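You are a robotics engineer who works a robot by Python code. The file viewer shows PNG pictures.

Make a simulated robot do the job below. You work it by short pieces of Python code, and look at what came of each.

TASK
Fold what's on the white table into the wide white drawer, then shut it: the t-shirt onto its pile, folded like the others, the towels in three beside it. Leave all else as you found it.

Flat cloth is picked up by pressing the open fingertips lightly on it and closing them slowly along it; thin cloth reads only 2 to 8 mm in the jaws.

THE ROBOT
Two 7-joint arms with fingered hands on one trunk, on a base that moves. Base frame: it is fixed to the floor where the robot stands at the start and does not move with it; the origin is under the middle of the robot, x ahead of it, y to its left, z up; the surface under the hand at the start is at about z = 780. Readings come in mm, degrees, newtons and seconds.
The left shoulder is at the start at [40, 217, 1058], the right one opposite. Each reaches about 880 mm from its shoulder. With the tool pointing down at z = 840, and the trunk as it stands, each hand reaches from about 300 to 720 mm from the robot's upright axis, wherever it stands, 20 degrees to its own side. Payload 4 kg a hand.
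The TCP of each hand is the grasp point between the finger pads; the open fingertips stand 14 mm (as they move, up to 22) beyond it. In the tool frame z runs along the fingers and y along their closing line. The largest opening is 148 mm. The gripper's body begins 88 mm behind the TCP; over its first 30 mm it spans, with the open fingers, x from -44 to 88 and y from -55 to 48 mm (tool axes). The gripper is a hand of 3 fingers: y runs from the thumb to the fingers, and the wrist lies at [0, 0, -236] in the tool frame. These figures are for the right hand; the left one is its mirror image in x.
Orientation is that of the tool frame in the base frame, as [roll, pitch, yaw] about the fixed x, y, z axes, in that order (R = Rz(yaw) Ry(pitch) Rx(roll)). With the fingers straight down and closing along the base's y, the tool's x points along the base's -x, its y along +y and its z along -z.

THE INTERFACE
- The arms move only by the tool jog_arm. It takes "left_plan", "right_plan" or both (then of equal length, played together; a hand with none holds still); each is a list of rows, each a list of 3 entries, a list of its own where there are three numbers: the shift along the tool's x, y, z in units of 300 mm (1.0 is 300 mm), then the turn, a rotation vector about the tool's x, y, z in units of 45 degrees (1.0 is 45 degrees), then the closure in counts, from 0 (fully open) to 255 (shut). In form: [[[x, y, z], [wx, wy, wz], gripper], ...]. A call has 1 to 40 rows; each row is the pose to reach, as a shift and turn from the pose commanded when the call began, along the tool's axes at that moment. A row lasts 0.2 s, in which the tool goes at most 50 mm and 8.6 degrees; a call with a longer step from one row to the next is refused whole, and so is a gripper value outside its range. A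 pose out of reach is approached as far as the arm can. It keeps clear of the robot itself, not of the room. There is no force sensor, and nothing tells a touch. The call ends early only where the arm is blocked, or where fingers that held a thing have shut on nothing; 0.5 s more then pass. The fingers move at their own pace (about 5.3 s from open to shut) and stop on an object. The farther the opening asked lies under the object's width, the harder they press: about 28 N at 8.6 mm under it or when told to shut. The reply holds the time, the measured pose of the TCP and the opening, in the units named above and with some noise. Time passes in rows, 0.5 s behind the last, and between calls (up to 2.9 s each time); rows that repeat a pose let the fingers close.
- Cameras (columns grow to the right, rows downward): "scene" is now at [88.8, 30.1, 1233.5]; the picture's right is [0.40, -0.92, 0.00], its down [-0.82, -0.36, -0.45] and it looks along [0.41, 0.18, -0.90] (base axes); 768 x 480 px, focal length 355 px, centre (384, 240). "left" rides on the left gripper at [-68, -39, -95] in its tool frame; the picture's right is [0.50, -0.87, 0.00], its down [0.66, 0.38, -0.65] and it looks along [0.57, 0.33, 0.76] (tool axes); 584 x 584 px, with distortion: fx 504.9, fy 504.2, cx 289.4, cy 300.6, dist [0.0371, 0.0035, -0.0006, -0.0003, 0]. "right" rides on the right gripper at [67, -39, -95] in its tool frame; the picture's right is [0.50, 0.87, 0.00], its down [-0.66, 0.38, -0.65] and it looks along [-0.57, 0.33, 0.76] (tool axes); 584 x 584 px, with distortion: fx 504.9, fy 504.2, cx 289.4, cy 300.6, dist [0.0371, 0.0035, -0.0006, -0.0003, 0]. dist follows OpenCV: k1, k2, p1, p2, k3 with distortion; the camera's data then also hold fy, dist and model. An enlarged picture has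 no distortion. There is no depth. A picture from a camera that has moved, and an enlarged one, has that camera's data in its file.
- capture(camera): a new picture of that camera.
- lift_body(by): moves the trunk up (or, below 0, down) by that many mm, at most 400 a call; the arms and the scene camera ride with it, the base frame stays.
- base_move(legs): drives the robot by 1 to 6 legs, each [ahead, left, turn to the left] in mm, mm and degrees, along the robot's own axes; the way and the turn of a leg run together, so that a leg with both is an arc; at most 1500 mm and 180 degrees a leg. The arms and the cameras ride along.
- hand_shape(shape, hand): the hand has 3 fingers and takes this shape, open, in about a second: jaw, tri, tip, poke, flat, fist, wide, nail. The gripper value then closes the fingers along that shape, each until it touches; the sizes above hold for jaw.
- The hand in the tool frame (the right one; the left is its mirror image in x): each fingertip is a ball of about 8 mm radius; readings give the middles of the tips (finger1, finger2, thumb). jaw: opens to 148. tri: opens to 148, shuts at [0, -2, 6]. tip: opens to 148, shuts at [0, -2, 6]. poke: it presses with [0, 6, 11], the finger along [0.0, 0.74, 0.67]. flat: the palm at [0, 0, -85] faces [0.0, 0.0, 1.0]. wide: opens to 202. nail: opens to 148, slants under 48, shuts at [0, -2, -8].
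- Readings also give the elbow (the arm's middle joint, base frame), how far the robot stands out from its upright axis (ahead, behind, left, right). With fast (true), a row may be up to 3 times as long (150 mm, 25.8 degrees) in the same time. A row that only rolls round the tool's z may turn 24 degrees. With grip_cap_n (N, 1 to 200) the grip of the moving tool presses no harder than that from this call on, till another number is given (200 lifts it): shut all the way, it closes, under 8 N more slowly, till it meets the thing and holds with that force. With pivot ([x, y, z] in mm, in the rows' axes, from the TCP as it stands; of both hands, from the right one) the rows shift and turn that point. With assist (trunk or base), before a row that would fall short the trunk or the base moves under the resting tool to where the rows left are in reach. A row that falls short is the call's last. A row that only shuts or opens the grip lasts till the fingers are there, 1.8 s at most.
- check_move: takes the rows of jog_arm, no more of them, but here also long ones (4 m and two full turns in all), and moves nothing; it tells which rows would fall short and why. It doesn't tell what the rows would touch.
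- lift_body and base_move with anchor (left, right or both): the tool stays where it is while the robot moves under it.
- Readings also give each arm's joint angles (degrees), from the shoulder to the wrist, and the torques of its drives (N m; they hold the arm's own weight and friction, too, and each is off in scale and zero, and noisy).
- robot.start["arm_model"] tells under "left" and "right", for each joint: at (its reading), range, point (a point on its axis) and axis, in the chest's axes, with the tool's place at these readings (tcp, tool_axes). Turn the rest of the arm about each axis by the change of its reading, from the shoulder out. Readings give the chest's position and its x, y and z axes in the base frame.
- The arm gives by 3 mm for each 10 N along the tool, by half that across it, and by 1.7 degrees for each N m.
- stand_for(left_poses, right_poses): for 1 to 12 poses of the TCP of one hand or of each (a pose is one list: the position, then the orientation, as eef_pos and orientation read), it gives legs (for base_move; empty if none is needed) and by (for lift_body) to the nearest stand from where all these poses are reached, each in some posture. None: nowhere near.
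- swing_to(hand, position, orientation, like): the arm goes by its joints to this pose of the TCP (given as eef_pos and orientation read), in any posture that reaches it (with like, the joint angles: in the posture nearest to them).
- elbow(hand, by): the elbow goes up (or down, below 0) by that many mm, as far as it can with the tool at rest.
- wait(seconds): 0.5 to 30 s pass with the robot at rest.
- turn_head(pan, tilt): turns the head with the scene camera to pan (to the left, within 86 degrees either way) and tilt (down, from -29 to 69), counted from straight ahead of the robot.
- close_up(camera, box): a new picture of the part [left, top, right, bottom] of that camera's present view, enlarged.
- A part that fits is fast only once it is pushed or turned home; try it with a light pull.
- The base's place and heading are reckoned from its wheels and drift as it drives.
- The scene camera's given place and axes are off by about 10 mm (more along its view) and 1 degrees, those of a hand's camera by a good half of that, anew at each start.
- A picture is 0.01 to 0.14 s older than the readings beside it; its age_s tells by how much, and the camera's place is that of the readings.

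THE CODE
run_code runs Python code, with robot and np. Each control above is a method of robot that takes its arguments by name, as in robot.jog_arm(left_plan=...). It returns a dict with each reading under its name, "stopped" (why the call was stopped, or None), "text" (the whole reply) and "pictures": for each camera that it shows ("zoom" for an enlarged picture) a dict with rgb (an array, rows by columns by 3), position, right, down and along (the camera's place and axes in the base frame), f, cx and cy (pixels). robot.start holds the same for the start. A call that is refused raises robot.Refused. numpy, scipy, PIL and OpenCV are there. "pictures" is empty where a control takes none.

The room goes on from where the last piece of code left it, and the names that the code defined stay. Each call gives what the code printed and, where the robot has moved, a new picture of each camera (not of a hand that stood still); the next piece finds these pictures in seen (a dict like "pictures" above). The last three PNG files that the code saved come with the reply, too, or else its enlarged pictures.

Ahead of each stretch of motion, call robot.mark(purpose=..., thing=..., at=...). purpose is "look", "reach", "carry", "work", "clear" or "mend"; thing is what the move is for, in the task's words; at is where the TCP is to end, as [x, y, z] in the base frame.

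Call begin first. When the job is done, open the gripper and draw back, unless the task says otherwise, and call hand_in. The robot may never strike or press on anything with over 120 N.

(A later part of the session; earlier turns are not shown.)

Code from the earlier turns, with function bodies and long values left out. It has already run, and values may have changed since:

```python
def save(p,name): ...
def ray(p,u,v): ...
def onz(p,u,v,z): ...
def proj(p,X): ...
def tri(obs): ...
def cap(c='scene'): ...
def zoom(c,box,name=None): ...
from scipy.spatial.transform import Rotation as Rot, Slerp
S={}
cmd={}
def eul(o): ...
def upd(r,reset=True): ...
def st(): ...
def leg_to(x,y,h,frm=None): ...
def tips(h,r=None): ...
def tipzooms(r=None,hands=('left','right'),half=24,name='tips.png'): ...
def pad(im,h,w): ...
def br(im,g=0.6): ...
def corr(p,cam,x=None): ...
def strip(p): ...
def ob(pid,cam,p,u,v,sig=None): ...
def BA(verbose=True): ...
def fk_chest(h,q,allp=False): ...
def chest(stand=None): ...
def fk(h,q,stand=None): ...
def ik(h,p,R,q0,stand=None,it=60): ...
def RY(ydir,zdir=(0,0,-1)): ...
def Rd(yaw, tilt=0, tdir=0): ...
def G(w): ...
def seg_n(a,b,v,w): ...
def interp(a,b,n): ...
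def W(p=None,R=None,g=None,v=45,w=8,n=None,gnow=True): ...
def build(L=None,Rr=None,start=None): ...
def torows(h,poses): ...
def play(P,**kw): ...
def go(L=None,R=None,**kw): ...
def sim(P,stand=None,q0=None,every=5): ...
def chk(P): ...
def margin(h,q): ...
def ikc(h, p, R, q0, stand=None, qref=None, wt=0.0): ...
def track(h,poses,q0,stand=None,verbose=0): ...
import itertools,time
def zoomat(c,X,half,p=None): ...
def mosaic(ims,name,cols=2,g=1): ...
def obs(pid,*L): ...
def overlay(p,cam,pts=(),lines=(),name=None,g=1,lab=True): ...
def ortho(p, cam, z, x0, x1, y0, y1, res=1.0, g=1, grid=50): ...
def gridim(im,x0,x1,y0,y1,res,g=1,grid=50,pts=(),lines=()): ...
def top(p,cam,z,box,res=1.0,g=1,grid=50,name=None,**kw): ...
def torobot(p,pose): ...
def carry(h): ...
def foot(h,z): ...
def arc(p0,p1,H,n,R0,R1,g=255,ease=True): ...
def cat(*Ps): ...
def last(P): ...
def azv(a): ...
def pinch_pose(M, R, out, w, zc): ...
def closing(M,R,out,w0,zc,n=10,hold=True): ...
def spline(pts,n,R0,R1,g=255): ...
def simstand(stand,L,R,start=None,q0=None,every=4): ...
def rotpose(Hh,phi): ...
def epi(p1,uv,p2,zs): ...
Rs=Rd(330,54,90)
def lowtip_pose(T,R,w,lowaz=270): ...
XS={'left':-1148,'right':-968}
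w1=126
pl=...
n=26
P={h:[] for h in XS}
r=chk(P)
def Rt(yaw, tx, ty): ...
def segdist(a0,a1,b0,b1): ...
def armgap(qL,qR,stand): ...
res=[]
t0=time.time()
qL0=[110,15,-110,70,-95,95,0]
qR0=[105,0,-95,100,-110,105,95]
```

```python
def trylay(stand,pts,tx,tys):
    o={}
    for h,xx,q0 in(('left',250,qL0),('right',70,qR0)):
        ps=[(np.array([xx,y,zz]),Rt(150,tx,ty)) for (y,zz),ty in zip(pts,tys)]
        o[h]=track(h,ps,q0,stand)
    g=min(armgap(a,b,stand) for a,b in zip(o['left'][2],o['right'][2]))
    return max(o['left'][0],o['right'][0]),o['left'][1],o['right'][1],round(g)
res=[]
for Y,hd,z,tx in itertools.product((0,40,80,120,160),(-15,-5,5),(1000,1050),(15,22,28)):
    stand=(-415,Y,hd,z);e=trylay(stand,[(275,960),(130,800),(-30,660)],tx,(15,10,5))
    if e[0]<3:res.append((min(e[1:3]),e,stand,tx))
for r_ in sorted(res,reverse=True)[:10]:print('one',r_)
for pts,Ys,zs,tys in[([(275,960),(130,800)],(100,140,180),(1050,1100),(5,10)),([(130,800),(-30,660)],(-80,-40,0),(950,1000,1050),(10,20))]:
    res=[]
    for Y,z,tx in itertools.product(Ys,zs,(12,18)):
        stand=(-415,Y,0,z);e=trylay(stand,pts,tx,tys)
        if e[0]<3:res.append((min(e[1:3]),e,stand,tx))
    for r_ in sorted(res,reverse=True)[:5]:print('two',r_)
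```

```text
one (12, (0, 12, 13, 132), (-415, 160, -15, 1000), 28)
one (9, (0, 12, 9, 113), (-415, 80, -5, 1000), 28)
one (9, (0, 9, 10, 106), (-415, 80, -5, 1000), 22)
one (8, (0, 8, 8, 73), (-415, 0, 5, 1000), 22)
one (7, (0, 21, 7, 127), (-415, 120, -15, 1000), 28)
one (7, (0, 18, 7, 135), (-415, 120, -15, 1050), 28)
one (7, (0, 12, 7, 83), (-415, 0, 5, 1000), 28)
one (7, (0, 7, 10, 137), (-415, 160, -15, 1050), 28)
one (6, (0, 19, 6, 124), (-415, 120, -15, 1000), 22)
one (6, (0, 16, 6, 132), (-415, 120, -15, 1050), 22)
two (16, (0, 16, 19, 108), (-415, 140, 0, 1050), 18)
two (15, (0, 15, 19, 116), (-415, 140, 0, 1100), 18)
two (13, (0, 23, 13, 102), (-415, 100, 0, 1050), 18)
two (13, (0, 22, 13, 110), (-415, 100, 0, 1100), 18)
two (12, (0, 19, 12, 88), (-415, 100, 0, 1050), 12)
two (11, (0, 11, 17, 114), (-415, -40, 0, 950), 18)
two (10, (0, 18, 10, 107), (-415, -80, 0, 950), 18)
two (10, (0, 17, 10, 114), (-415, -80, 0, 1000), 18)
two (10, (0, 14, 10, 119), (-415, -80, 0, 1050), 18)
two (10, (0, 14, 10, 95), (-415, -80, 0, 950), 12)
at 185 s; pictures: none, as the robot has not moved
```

```python
for pts,Ys,zs,tys in[([(275,960),(130,800)],(160,200,240),(1060,1110),(0,8)),([(130,800),(-30,660)],(0,40,80),(950,1000),(8,14))]:
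    res=[]
    for Y,z,hd,tx in itertools.product(Ys,zs,(-8,-16),(8,14)):
        stand=(-412,Y,hd,z);e=trylay(stand,pts,tx,tys)
        if e[0]<3:res.append((min(e[1:3]),e,stand,tx))
    for r_ in sorted(res,reverse=True)[:9]:print('two',r_)
    print()
print(armgap([104,31,-108,88,-94,83,-3],[103,-14,-98,91,-111,111,97],(0,0,0,1030)),armgap([101,-7,-112,58,-96,92,4],[95,28,-94,130,-121,103,100],(0,0,0,1030)))
```

```text
two (16, (0, 18, 16, 125), (-412, 200, -8, 1060), 14)
two (16, (0, 17, 16, 132), (-412, 200, -8, 1110), 14)
two (14, (0, 25, 14, 140), (-412, 240, -16, 1060), 14)
two (14, (0, 24, 14, 145), (-412, 240, -16, 1110), 14)
two (12, (0, 20, 12, 130), (-412, 240, -16, 1060), 8)
two (12, (0, 19, 12, 127), (-412, 240, -16, 1110), 8)
two (12, (0, 12, 15, 107), (-412, 200, -8, 1060), 8)
two (10, (0, 26, 10, 120), (-412, 160, -8, 1060), 14)
two (10, (0, 25, 10, 127), (-412, 160, -8, 1110), 14)

two (16, (0, 19, 16, 138), (-412, 80, -16, 950), 14)
two (16, (0, 16, 16, 134), (-412, 80, -16, 1000), 14)
two (13, (0, 21, 13, 128), (-412, 0, -8, 950), 14)
two (13, (0, 19, 13, 133), (-412, 0, -8, 1000), 14)
two (12, (0, 15, 12, 114), (-412, 0, -8, 950), 8)
two (12, (0, 12, 12, 103), (-412, 0, -8, 1000), 8)
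two (11, (0, 11, 19, 123), (-412, 40, -8, 950), 14)
two (10, (2, 10, 15, 107), (-412, 80, -16, 950), 8)
two (10, (0, 27, 10, 142), (-412, 40, -16, 950), 14)

149.85948964307673 171.67128140315873
at 185 s; pictures: none, as the robot has not moved
```

```python
robot.mark(purpose="carry",thing="t-shirt (folded) to its pile",at=[-1148,520,1140])
Ru=Rd(330,14,90)
P={h:spline([cmd[h][0],[XS[h]+d,505,850],[XS[h]+d,520,920],[XS[h]+d,535,990]],12,cmd[h][1],Ru) for h,d in(('left',1),('right',-1))}
r=chk(P)
if 'every row' in r['text']:
    play(P);sca=cap()
    if S['left_width']>5 and S['right_width']>5:
        upd(robot.lift_body(by=160));st()
    save(sca,'a.png')
```

```text
left hand would fall short: row 12 (row 12: the arm is stretched; short by 8.0 mm and 2.0 degrees; the last pose is in reach with the trunk moved by 50.0 mm; with assist the robot looks for a place from which the rows are in reach)
right hand would fall short: row 12 (row 12: the arm is stretched; short by 8.0 mm and 2.0 degrees; the last pose is in reach with the trunk moved by 50.0 mm; with assist the robot looks for a place from which the rows are in reach)
left fingertips at the last pose, as now bent (base frame): [[-1148.0, 522.0, 981.0], [-1141.0, 544.0, 988.0], [-1160.0, 543.0, 987.0]]
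right fingertips at the last pose, as now bent (base frame): [[-968.0, 541.0, 991.0], [-969.0, 523.0, 983.0], [-979.0, 541.0, 988.0]]
at 185 s; pictures: scene
```

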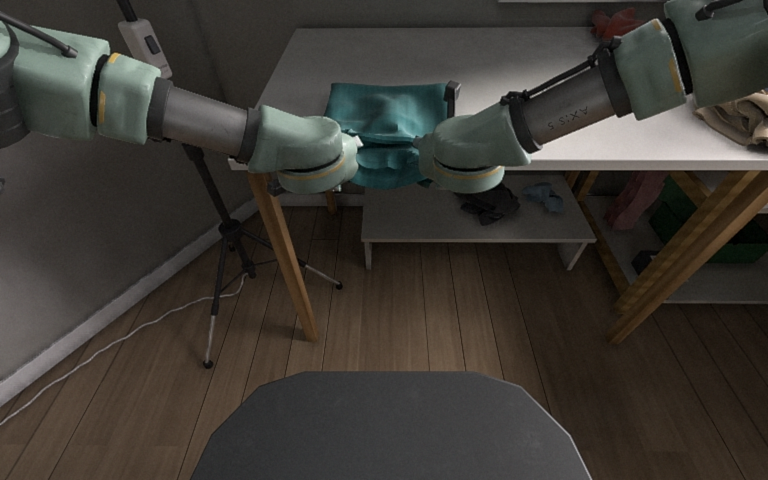

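```python
Ru=Rd(330,20,90)
P={h:spline([cmd[h][0],[XS[h]+d,505,845],[XS[h]+d,518,900],[XS[h]+d,532,955]],11,cmd[h][1],Ru) for h,d in(('left',1),('right',-1))}
r=chk(P)
if 'every row' in r['text']:
    play(P);sca=cap()
    if S['left_width']>5 and S['right_width']>5:
        upd(robot.lift_body(by=190));st()
    save(sca,'a.png')
```

```text
every row is in reach
left fingertips at the last pose, as now bent (base frame): [[-1148.0, 520.0, 945.0], [-1141.0, 541.0, 954.0], [-1160.0, 541.0, 953.0]]
right fingertips at the last pose, as now bent (base frame): [[-968.0, 538.0, 957.0], [-969.0, 521.0, 947.0], [-979.0, 538.0, 954.0]]
left: at [-1147.7   532.9   954.2] err [-0.7  0.9 -0.8] 0.2deg width 17.0 q [120.0, 6.0, -116.0, 48.0, -95.0, 95.0, 68.0]
right: at [-969.   533.1  955. ] err [0.  1.1 0. ] 0.3deg width 13.3 q [122.0, 5.0, -123.0, 48.0, -86.0, 90.0, -52.0]
t 191.5 | left_eef_pos [-1147.6, 534.4, 1142.8] | left_orientation [-169.6, -17.2, 58.6] | left_width 17.0
left_joint angles [120.4, 6.4, -116.7, 47.6, -93.4, 94.2, 68.3] | left_elbow [-1288.0, 209.0, 1326.0]
right_eef_pos [-968.6, 534.1, 1143.1] | right_orientation [-169.6, -17.3, 58.3] | right_width 13.3
right_joint angles [122.5, 5.2, -123.3, 47.8, -85.4, 90.4, -51.6] | right_elbow [-833.0, 203.1, 1335.0]
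robot x, y, heading [-1059.5, -155.1, 90.0]
trunk travel left (down, up) [-324.0, 182.0]
head pan, tilt [0.1, 47.9]
at 192 s; pictures: scene, right, left, a.png
```

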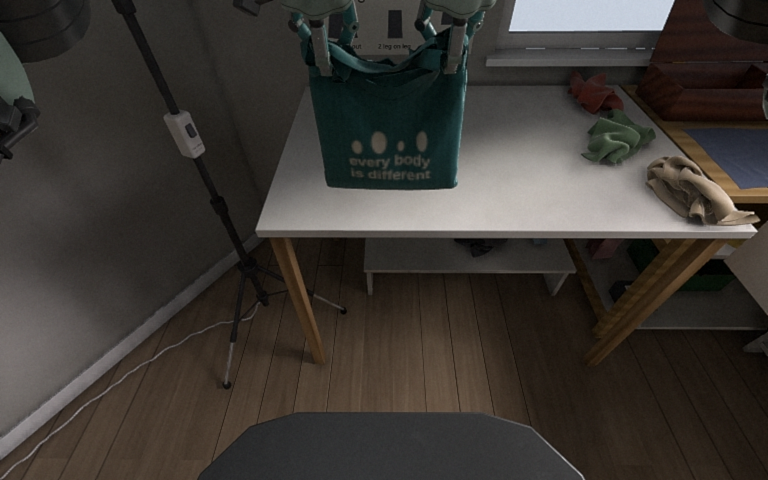

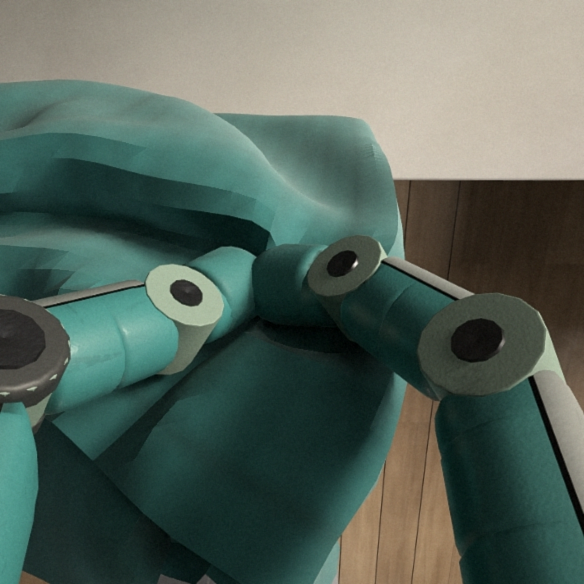

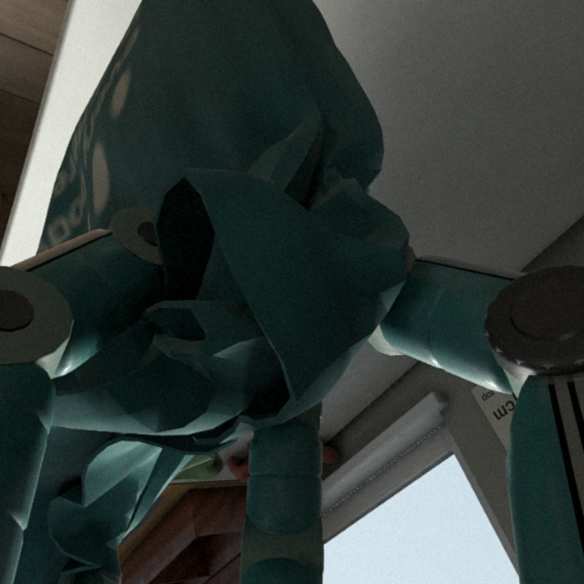

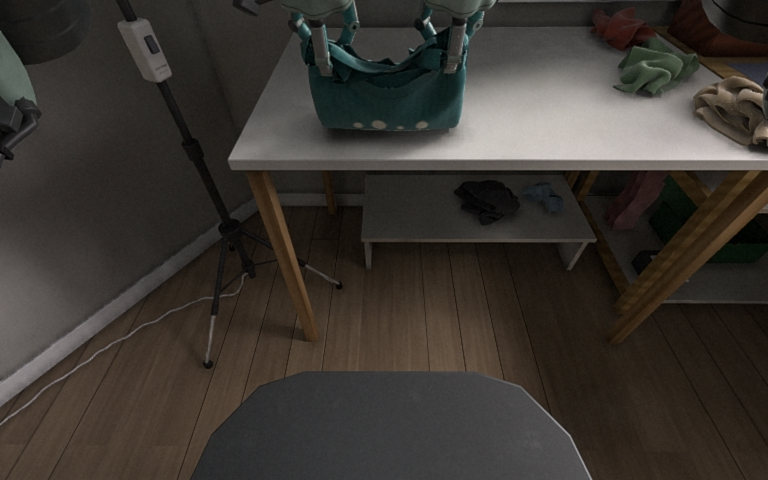

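```python
zb_=zoom('scene',[280,0,500,200],'z1.png')
s=corr(seen['scene'],'scene');o,d=ray(s,392,189);print('bottom',o+d*(538-o[1])/d[1])
x,y,hd=S['robot x, y, heading']
def rel2w(a,l,pose=None):
    x,y,hd=pose or S['robot x, y, heading'];return np.array([x,y])+a*azv(hd)[:2]+l*azv(hd+90)[:2]
c0=(cmd['left'][0]+cmd['right'][0])/2;c1=np.r_[rel2w(548,150),1135];half=89
n=16;P={'left':[],'right':[]}
R0=cmd['left'][1];R1=Rd(252,13,102);sl=Slerp([0,1],Rot.concatenate([R0,R1]))
for k in range(1,n+1):
    e=(1-np.cos(np.pi*k/n))/2*.6+.4*k/n;c=c0+(c1-c0)*e;a=180-78*e
    P['left'].append((c+half*azv(a),sl(e),255));P['right'].append((c-half*azv(a),sl(e),255))
sim(P,every=5);r=chk(P)
if 'every row' in r['text']:
    robot.mark(purpose="carry",thing="t-shirt (folded) to its pile",at=[250,275,1135])
    play(P)
```

```text
bottom [-1050.6   538.    883.3]
left 0 [-1151.7   533.6  1142.7] [120, 7, -117, 46, -93, 94, 65] err 0 0 elbow [-1287.   213.  1322.]
left 5 [-1188.7   526.1  1140.3] [120, 11, -118, 49, -92, 96, 37] err 0 0 elbow [-1315.   210.  1324.]
left 10 [-1217.7   504.8  1137.1] [122, 15, -120, 54, -92, 98, 5] err 0 0 elbow [-1341.   201.  1332.]
left 15 [-1228.   480.  1135.] [125, 18, -121, 63, -93, 99, -12] err 0 0 elbow [-1360.   189.  1343.]
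left worst 0.1 min margin 26
right 0 [-973.8  526.2 1142.7] [122, 5, -123, 48, -85, 90, -49] err 0 0 elbow [-834.  206. 1334.]
right 5 [-1029.    447.7  1140.3] [129, 6, -121, 69, -84, 88, -7] err 0 0 elbow [-830.  182. 1370.]
right 10 [-1123.    354.1  1137.1] [133, -1, -115, 79, -80, 87, 41] err 0 0 elbow [-875.  162. 1393.]
right 15 [-1191.    305.8  1135. ] [135, -9, -111, 77, -76, 86, 68] err 0 0 elbow [-923.  149. 1396.]
right worst 0.2 min margin 14
every row is in reach
left fingertips at the last pose, as now bent (base frame): [[-1243.0, 477.0, 1131.0], [-1221.0, 474.0, 1131.0], [-1225.0, 490.0, 1135.0]]
right fingertips at the last pose, as now bent (base frame): [[-1184.0, 303.0, 1135.0], [-1203.0, 301.0, 1131.0], [-1188.0, 313.0, 1135.0]]
left: at [-1229.6   479.1  1135.7] err [-1.6 -0.9  0.7] 0.3deg width 14.8 q [125.0, 18.0, -120.0, 64.0, -93.0, 99.0, -11.0]
right: at [-1191.6   303.5  1135.7] err [-0.6 -2.3  0.7] 0.4deg width 11.5 q [136.0, -8.0, -111.0, 79.0, -75.0, 85.0, 68.0]
at 197 s; pictures: scene, right, left, z1.png
```

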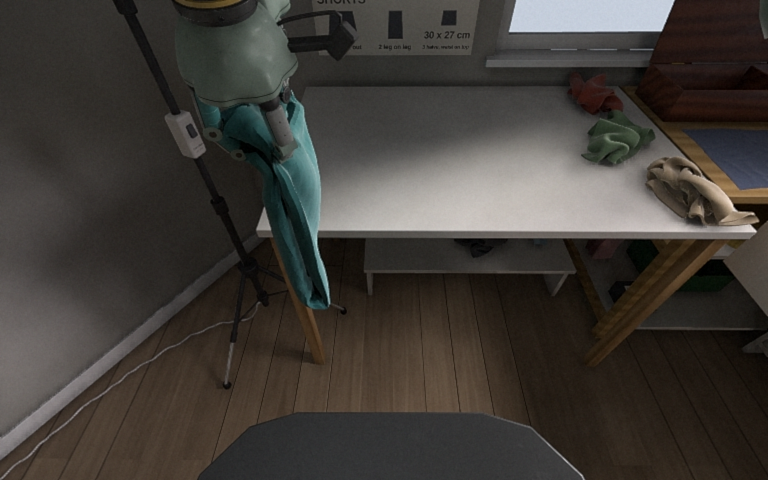

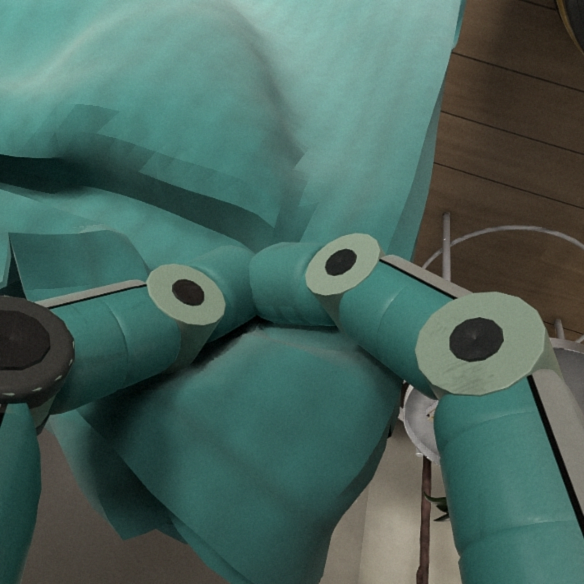

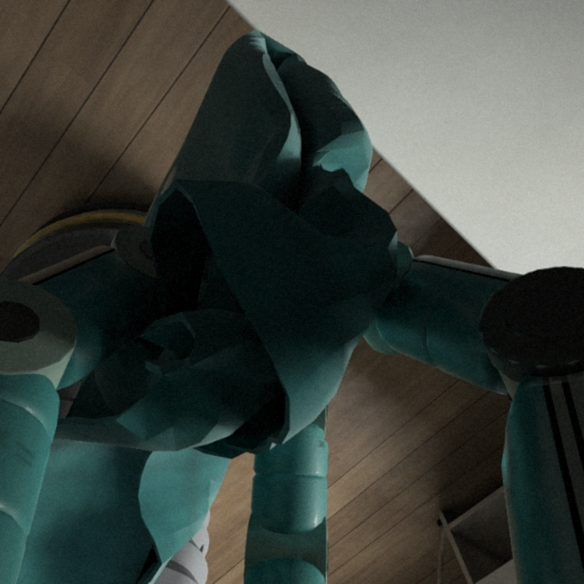

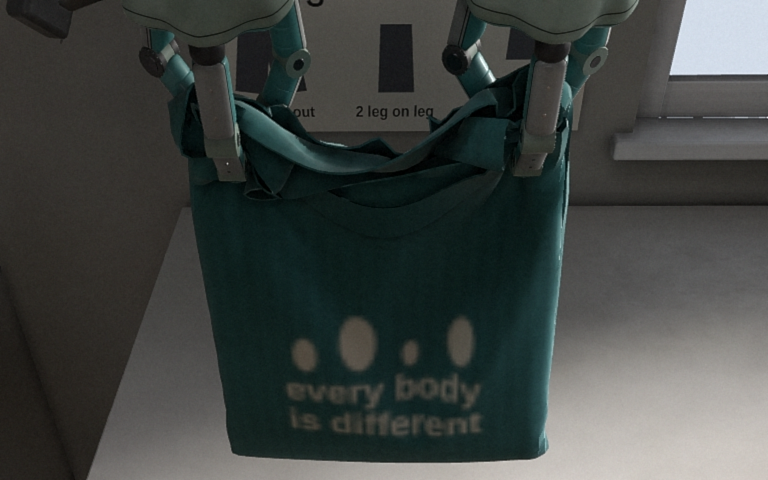

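```python
l1=leg_to(-880,20,5);l2=leg_to(-500,205,-12,frm=(-880,20,5))
upd(robot.base_move(legs=[l1,l2]));st()
sc14=cap();DB=(-250,450,-300,700)
mosaic([top(sc14,'scene',622,DB,res=1.0),top(sc14,'scene',670,DB,res=1.0)],'t.png')
```

```text
t 204.5 | left_eef_pos [156.3, 308.2, 1137.6] | left_orientation [-168.5, 6.5, -116.0] | left_width 14.4
left_joint angles [125.5, 18.4, -119.9, 64.4, -93.2, 98.7, -10.5] | left_elbow [-113.0, 487.0, 1348.0]
right_eef_pos [-22.0, 297.2, 1136.9] | right_orientation [-168.9, 6.5, -115.5] | right_width 9.6
right_joint angles [135.8, -8.0, -111.2, 79.0, -75.4, 85.4, 68.2] | right_elbow [-219.0, 53.0, 1402.0]
robot x, y, heading [-492.2, 238.0, -8.6]
trunk travel left (down, up) [-324.0, 182.0]
head pan, tilt [0.1, 47.9]
cell 700 1000
at 205 s; pictures: scene, right, left, t.png
```

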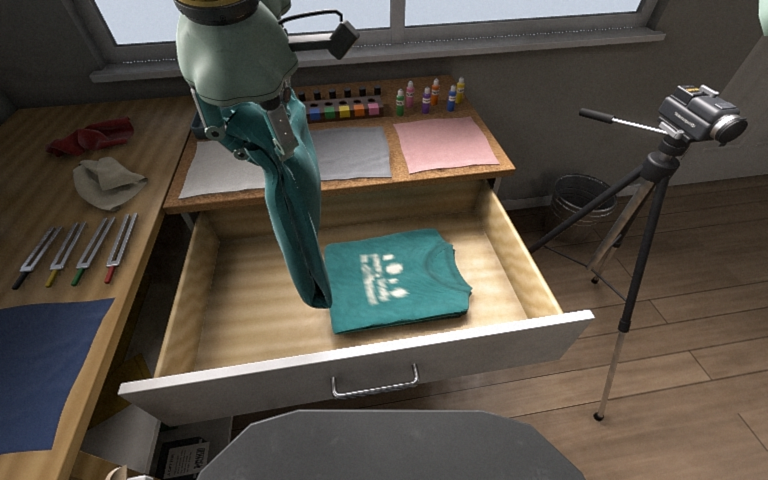

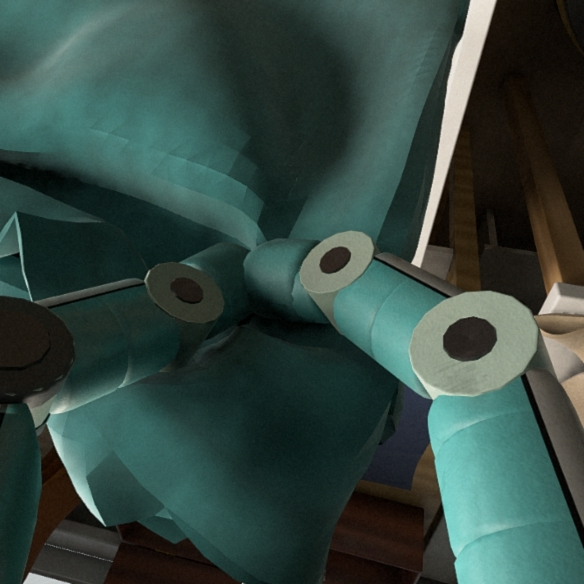

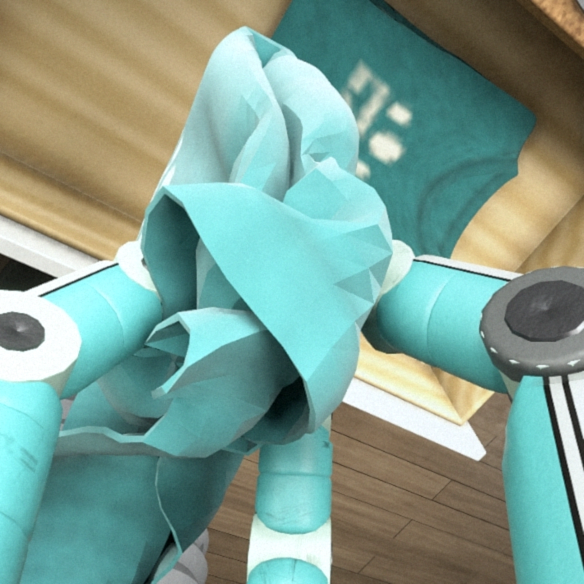

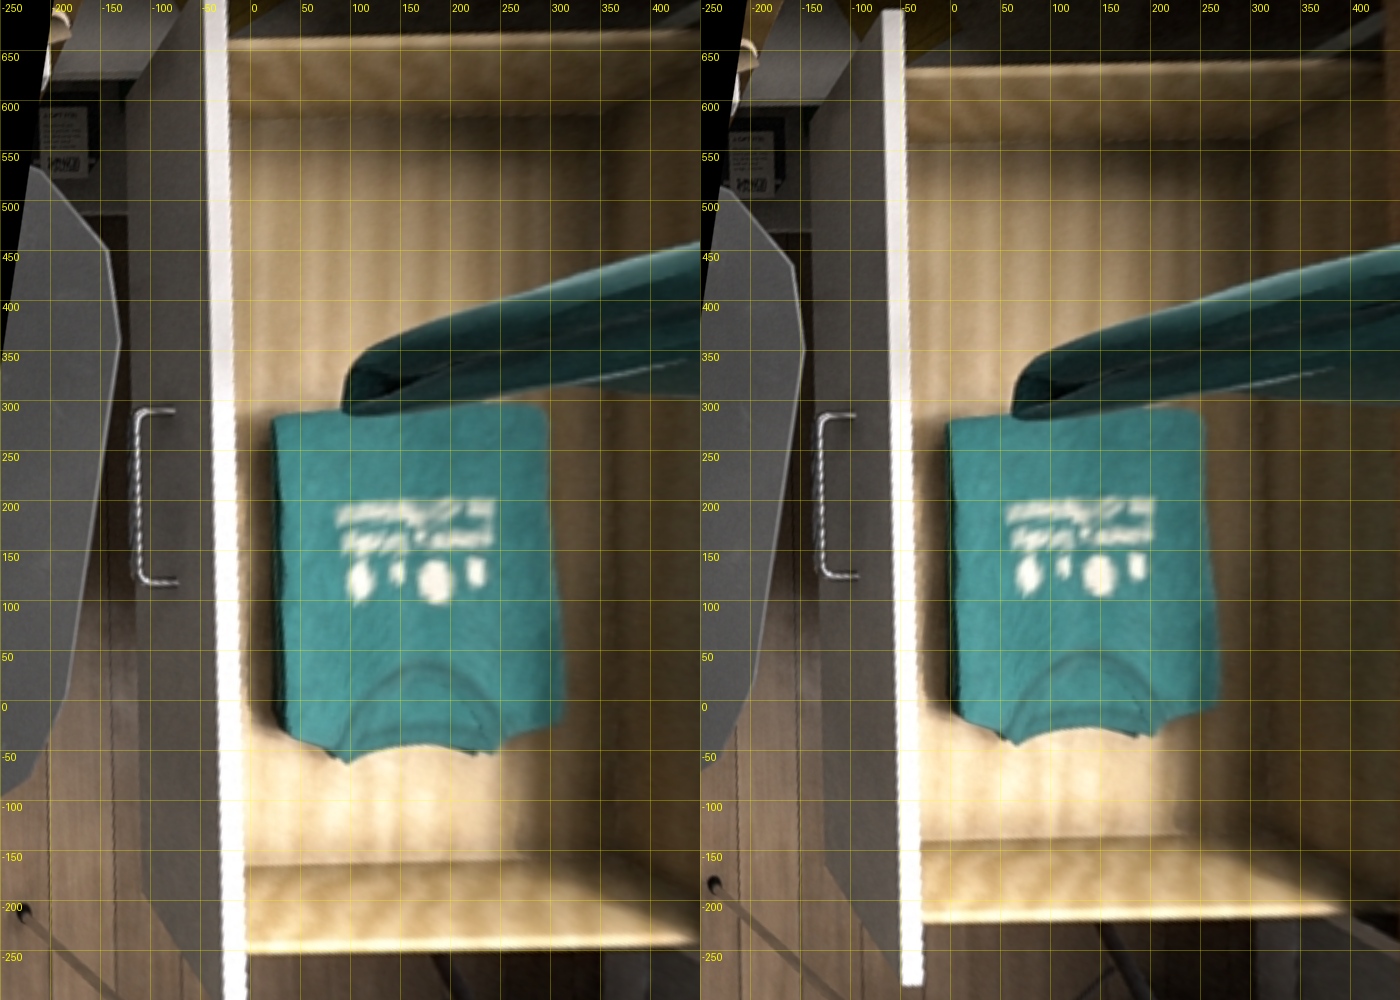

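```python
s=corr(sc14,'scene');l=corr(seen['left'],'left')
o,d=ray(s,316,305);print('near bottom',[(o+d*(xx-o[0])/d[0]).round() for xx in(-80,-65,-50)])
o,d=ray(l,243,30);print('far bottom',[(o+d*(xx-o[0])/d[0]).round() for xx in(215,200,185)])
upd(robot.base_move(legs=[leg_to(-418,222,-11)]));st()
sc15=cap();top(sc15,'scene',622,DB,name='t.png');
```

```text
near bottom [array([-80., 282., 907.]), array([-65., 285., 883.]), array([-50., 288., 860.])]
far bottom [array([ 215.,  413., 2924.]), array([200., 334., 800.]), array([  185.,   256., -1324.])]
t 207.2 | left_eef_pos [233.5, 267.4, 1137.4] | left_orientation [-168.5, 6.4, -118.3] | left_width 14.1
left_joint angles [125.5, 18.4, -119.9, 64.4, -93.2, 98.7, -10.5] | left_elbow [-29.0, 456.0, 1347.0]
right_eef_pos [55.0, 263.4, 1136.7] | right_orientation [-168.9, 6.5, -117.8] | right_width 9.6
right_joint angles [135.7, -8.1, -111.2, 78.8, -75.4, 85.4, 68.1] | right_elbow [-151.0, 27.0, 1402.0]
robot x, y, heading [-418.2, 219.4, -10.6]
trunk travel left (down, up) [-324.0, 182.0]
head pan, tilt [0.1, 47.9]
at 207 s; pictures: scene, right, left, t.png
```

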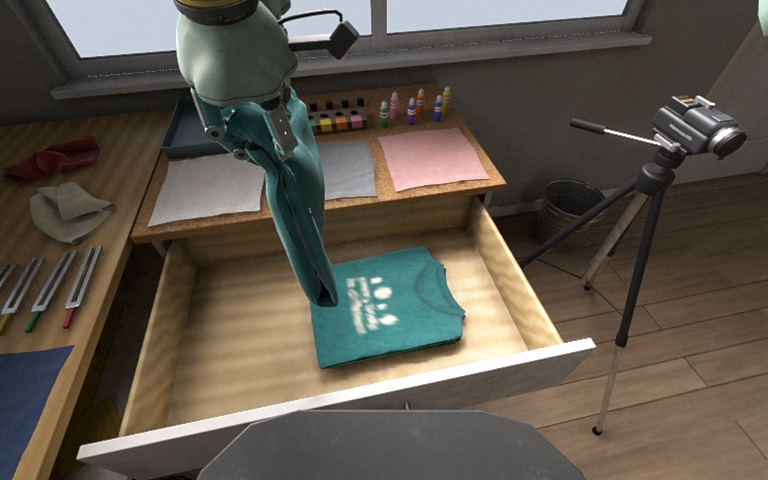

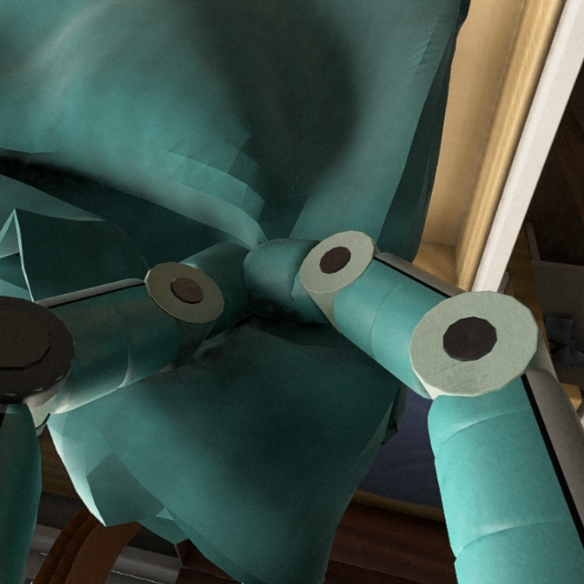

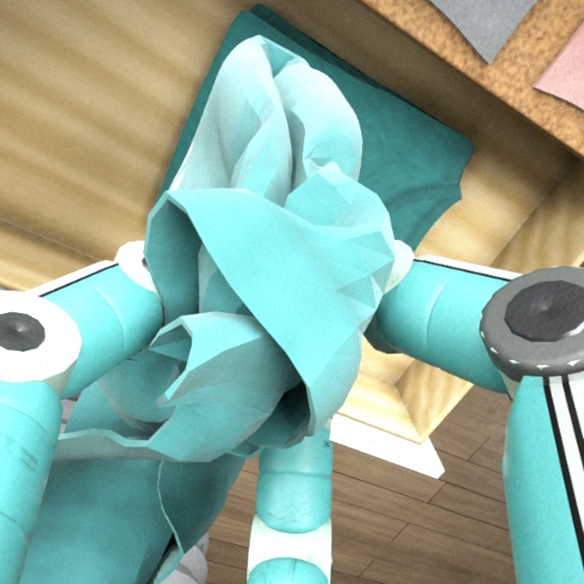

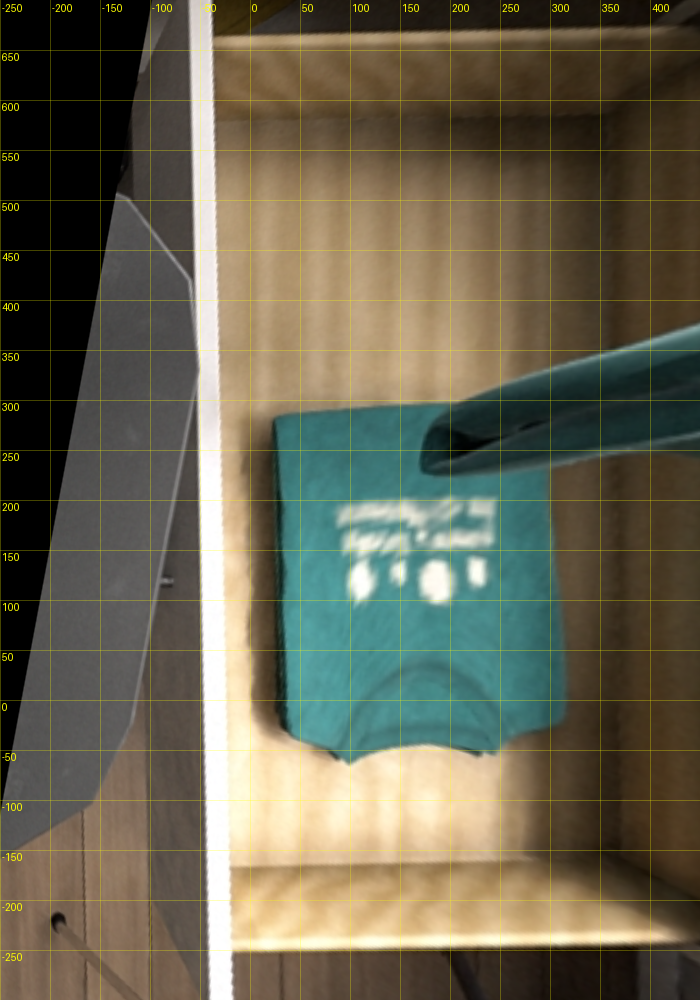

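```python
upd(robot.lift_body(by=-110))
def laypose(h,y,z,ty,tx=14):
    xc=162+(293-y)*0.042;s=1 if h=='left' else -1
    return (np.array([xc,y,z])+s*88*azv(2.5),Rt(152,tx,ty),255)
def laypath(keys,ns):
    P={}
    for h in('left','right'):
        cur=(*cmd[h],255);P[h]=[]
        for k,n in zip(keys,ns):
            nx=laypose(h,*k);P[h]+=interp(cur,nx,n);cur=nx
    return P
P=laypath([(318,930,3),(296,895,4),(230,835,7),(150,775,10)],[7,3,5,6])
sim(P,every=5);r=chk(P)
if 'every row' in r['text']:
    robot.mark(purpose="carry",thing="t-shirt (folded) onto its pile",at=laypose('left',5,665,14)[0].tolist())
    play(P);sc=cap();top(sc,'scene',635,DB,name='t.png')
```

```text
left 0 [ 236.7  274.9 1014.2] [124, 19, -120, 65, -94, 97, -10] err 0 0 elbow [ -23.  461. 1229.]
left 5 [246.8 314.  944. ] [119, 25, -122, 73, -98, 89, -3] err 0 0 elbow [ -12.  494. 1197.]
left 10 [250.3 286.6 883. ] [113, 21, -122, 72, -101, 84, 4] err 0 0 elbow [   5.  467. 1166.]
left 15 [253.1 220.5 825. ] [105, 10, -123, 63, -102, 84, 8] err 0 0 elbow [  19.  393. 1125.]
left 20 [255.9 153.8 775. ] [97, -4, -124, 43, -102, 86, 4] err 0 0 elbow [   9.  306. 1070.]
left worst 0.2 min margin 19
right 0 [  58.2  270.7 1014.2] [134, -10, -112, 78, -76, 84, 69] err 0 0 elbow [-142.   33. 1282.]
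right 5 [ 70.6 306.9 944. ] [127, -14, -113, 77, -80, 75, 78] err 0 0 elbow [-116.   59. 1242.]
right 10 [ 74.5 279.  883. ] [121, -10, -118, 86, -84, 65, 86] err 0 0 elbow [ -97.   29. 1218.]
right 15 [ 77.3 212.8 825. ] [117, -1, -124, 97, -91, 53, 94] err 0 0 elbow [ -85.  -34. 1193.]
right 20 [ 80.1 146.2 775. ] [112, 8, -129, 102, -98, 45, 96] err 0 0 elbow [ -84.  -94. 1163.]
right worst 0.0 min margin 7
every row is in reach
left fingertips at the last pose, as now bent (base frame): [[249.0, 166.0, 770.0], [253.0, 145.0, 768.0], [269.0, 148.0, 772.0]]
right fingertips at the last pose, as now bent (base frame): [[81.0, 138.0, 772.0], [76.0, 155.0, 770.0], [90.0, 141.0, 772.0]]
left: at [257.2 153.3 774. ] err [ 1.3 -0.5 -1. ] 0.3deg width 14.1 q [97.0, -3.0, -124.0, 46.0, -103.0, 86.0, 5.0]
right: at [ 80.8 144.9 774.6] err [ 0.7 -1.3 -0.4] 0.4deg width 9.6 q [112.0, 8.0, -129.0, 103.0, -99.0, 46.0, 97.0]
at 217 s; pictures: scene, right, left, t.png
```

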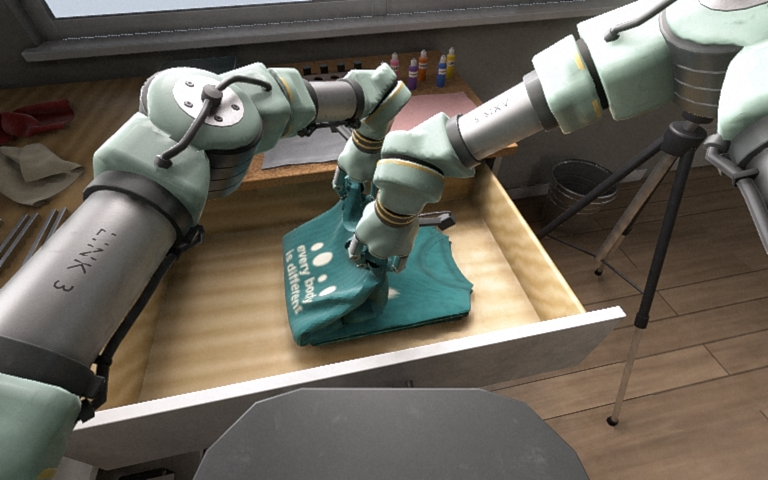

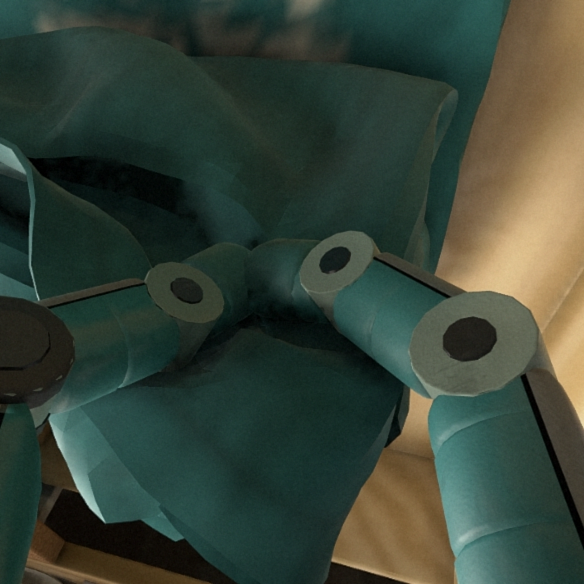

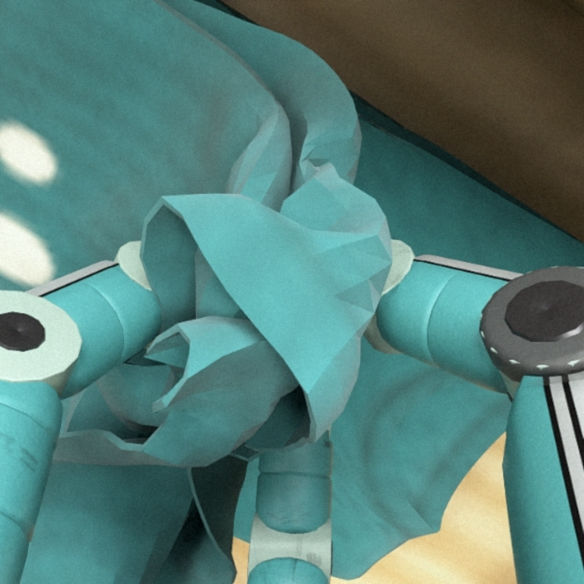

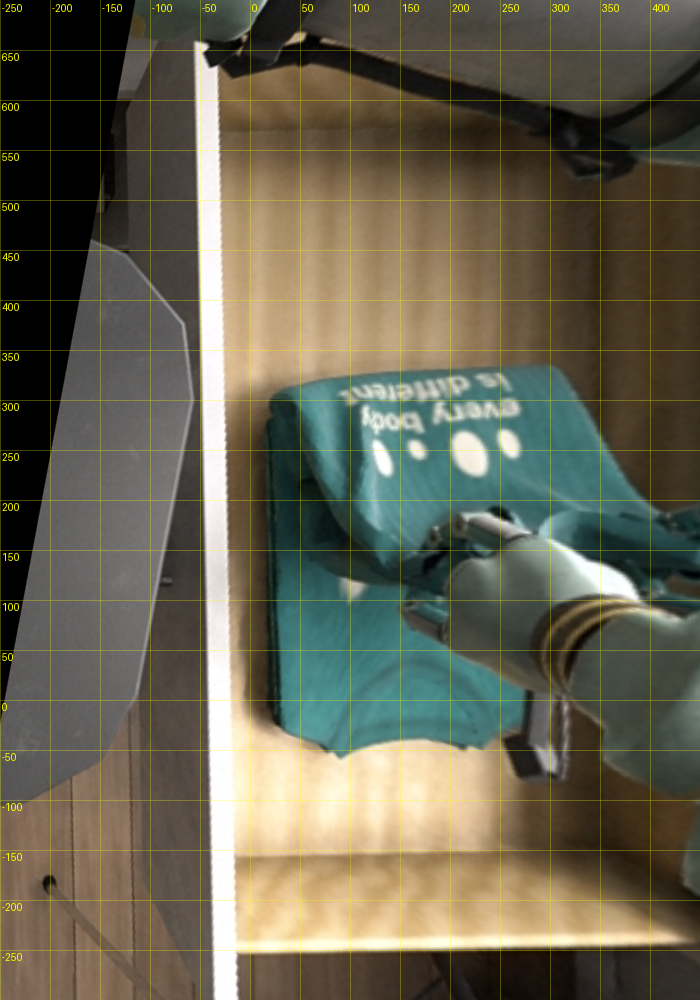

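```python
keep={h:cmd[h] for h in cmd}
upd(robot.base_move(legs=[leg_to(-418,70,-11)],anchor='both'));st()
P=laypath([(80,728,13),(30,690,16),(8,672,18)],[6,5,4])
sim(P,every=5);r=chk(P)
```

```text
t 221.3 | left_eef_pos [256.2, 151.0, 774.1] | left_orientation [-172.1, 15.3, -116.8] | left_width 14.1
left_joint angles [103.3, 20.2, -126.1, 72.5, -107.9, 78.2, 12.3] | left_elbow [22.0, 303.0, 1109.0]
right_eef_pos [80.2, 141.9, 774.0] | right_orientation [-172.1, 15.3, -116.8] | right_width 9.6
right_joint angles [109.1, -12.2, -122.7, 87.0, -94.9, 51.4, 99.7] | right_elbow [-70.0, -122.0, 1145.0]
robot x, y, heading [-414.6, 63.7, -11.4]
trunk travel left (down, up) [-215.0, 291.0]
head pan, tilt [0.1, 47.9]
left 0 [256.6 139.8 766.4] [101, 18, -126, 69, -108, 78, 12] err 0 0 elbow [  25.  287. 1099.]
left 5 [258.9  83.8 728. ] [95, 7, -126, 57, -107, 80, 11] err 0 0 elbow [  26.  218. 1060.]
left 10 [261.   33.8 690. ] [87, -6, -128, 34, -106, 83, 2] err 0 0 elbow [   4.  139. 1005.]
left 14 [261.9  11.8 672. ] [79, -15, -130, 13, -105, 86, -8] err 5 1 elbow [-29.  87. 961.]
left worst 4.9 min margin 8
right 0 [ 80.7 130.9 766.3] [108, -11, -124, 87, -95, 50, 99] err 0 0 elbow [ -66. -132. 1137.]
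right 5 [ 83.   76.2 728. ] [104, -3, -128, 93, -102, 42, 104] err 0 0 elbow [ -62. -183. 1117.]
right 10 [ 85.1  26.2 690. ] [100, 4, -131, 95, -107, 35, 104] err 0 0 elbow [ -64. -232. 1088.]
right 14 [ 86.1   4.2 672. ] [97, 8, -132, 95, -108, 32, 103] err 0 0 elbow [ -68. -256. 1071.]
right worst 0.1 min margin 12
left hand would fall short: row 15 (row 15: the arm is stretched; short by 8.0 mm and 1.0 degrees; the last pose is in reach with the trunk moved by -200.0 mm; with assist the robot looks for a place from which the rows are in reach)
left fingertips at the last pose, as now bent (base frame): [[255.0, 23.0, 670.0], [258.0, 3.0, 665.0], [274.0, 6.0, 669.0]]
right fingertips at the last pose, as now bent (base frame): [[87.0, -4.0, 668.0], [80.0, 14.0, 668.0], [95.0, 0.0, 669.0]]
at 221 s; pictures: scene, right
```

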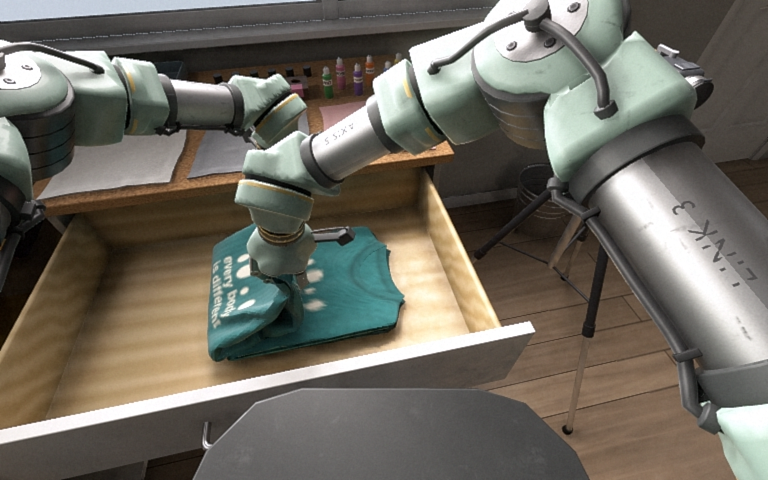

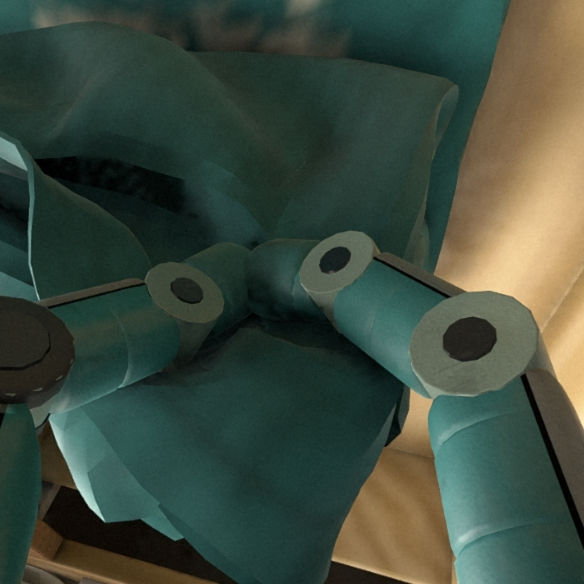

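```python
s=corr(seen['scene'],'scene');print('cork edge',onz(s,454,150,780),onz(s,180,190,780))
upd(robot.lift_body(by=-95,anchor='both'))
P=laypath([(80,728,13,15),(30,692,15,15),(8,674,16,15)],[6,5,4])
r=chk(P)
if 'every row' in r['text']:
    play(P);sc=cap();mosaic([top(sc,'scene',645,(-100,400,-200,400),res=0.9),zoom('scene',[170,190,470,380])],'t.png')
```

```text
cork edge [ 362.2 -243.8  780. ] [336.9 353.  780. ]
every row is in reach
left fingertips at the last pose, as now bent (base frame): [[256.0, 23.0, 670.0], [259.0, 2.0, 666.0], [275.0, 6.0, 671.0]]
right fingertips at the last pose, as now bent (base frame): [[86.0, -4.0, 670.0], [80.0, 13.0, 669.0], [95.0, -1.0, 670.0]]
left: at [262.7  10.9 673.5] err [ 0.8 -0.9 -0.5] 0.1deg width 14.1 q [96.0, -6.0, -128.0, 39.0, -105.0, 89.0, 2.0]
right: at [ 85.2   3.1 673.6] err [-0.9 -1.1 -0.4] 0.3deg width 9.6 q [108.0, 11.0, -126.0, 102.0, -103.0, 42.0, 98.0]
cell 768 667
at 227 s; pictures: scene, right, left, t.png
```

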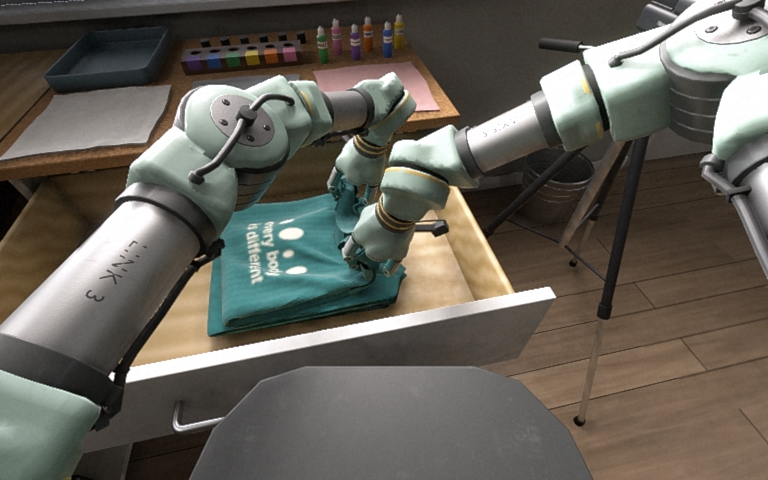

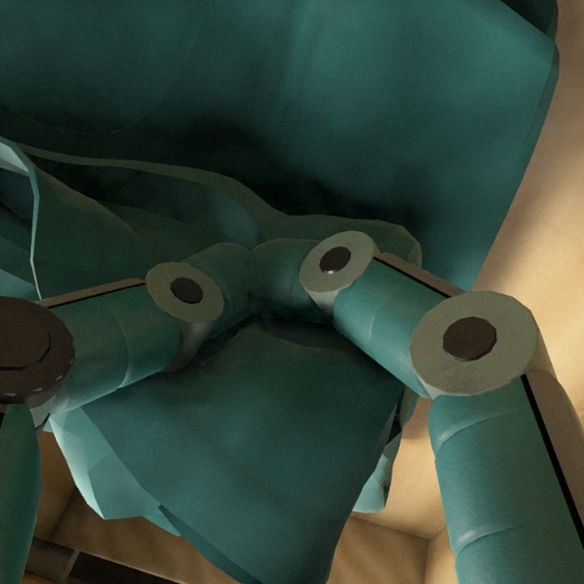

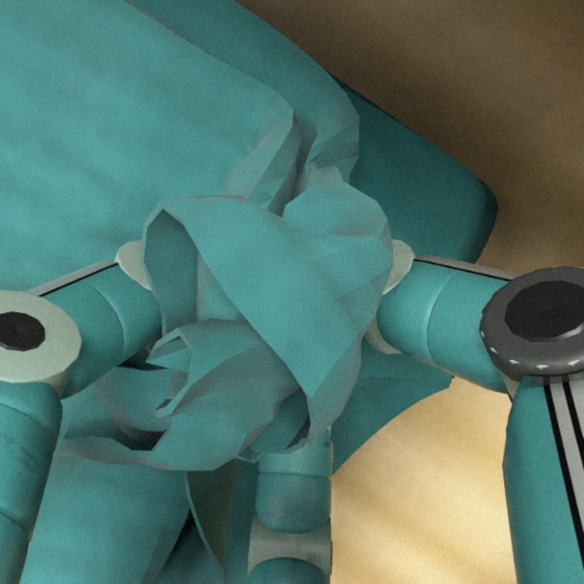

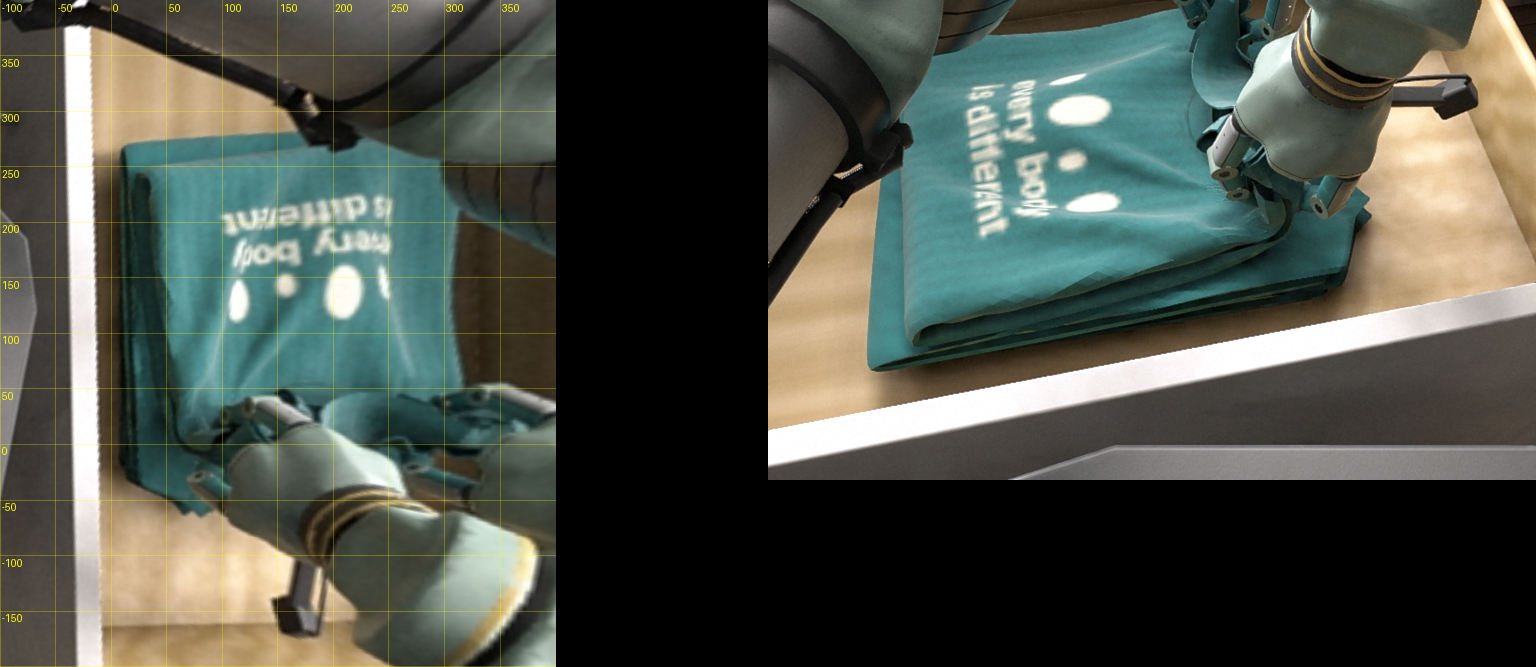

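```python
def lp(h,y,z,ty,tx,w,v=10,n=None):
    p,R,_=laypose(h,y,z,ty,tx);return W(p,R,g=w if w==255 else G(w),v=v,n=n)
pl={h:[lp(h,8,664,15,15,255,v=5),lp(h,-8,666,12,15,42,n=8),lp(h,-35,662,6,16,42),lp(h,-66,660,0,17,42),lp(h,-80,690,0,18,42,v=15)] for h in('left','right')}
P=build(pl['left'],pl['right']);r=chk(P)
if 'every row' in r['text']:
    robot.mark(purpose="clear",thing="t-shirt (on its pile)",at=P['left'][-1][0].tolist())
    play(P,grip_cap_n=200);sc=cap();zoom('scene',[190,170,490,360],'z1.png')
```

```text
every row is in reach
left fingertips at the last pose, as now bent (base frame): [[260.0, -66.0, 683.0], [262.0, -87.0, 685.0], [278.0, -83.0, 689.0]]
right fingertips at the last pose, as now bent (base frame): [[90.0, -93.0, 688.0], [84.0, -76.0, 682.0], [99.0, -90.0, 688.0]]
left: at [266.5 -77.8 688.7] err [ 0.9 -1.6 -1.3] 0.2deg width 32.9 q [95.0, -8.0, -118.0, 36.0, -101.0, 79.0, 6.0]
right: at [ 88.6 -85.4 689. ] err [-1.1 -1.6 -1. ] 0.3deg width 25.9 q [113.0, 14.0, -129.0, 106.0, -111.0, 57.0, 95.0]
at 232 s; pictures: scene, right, left, z1.png
```

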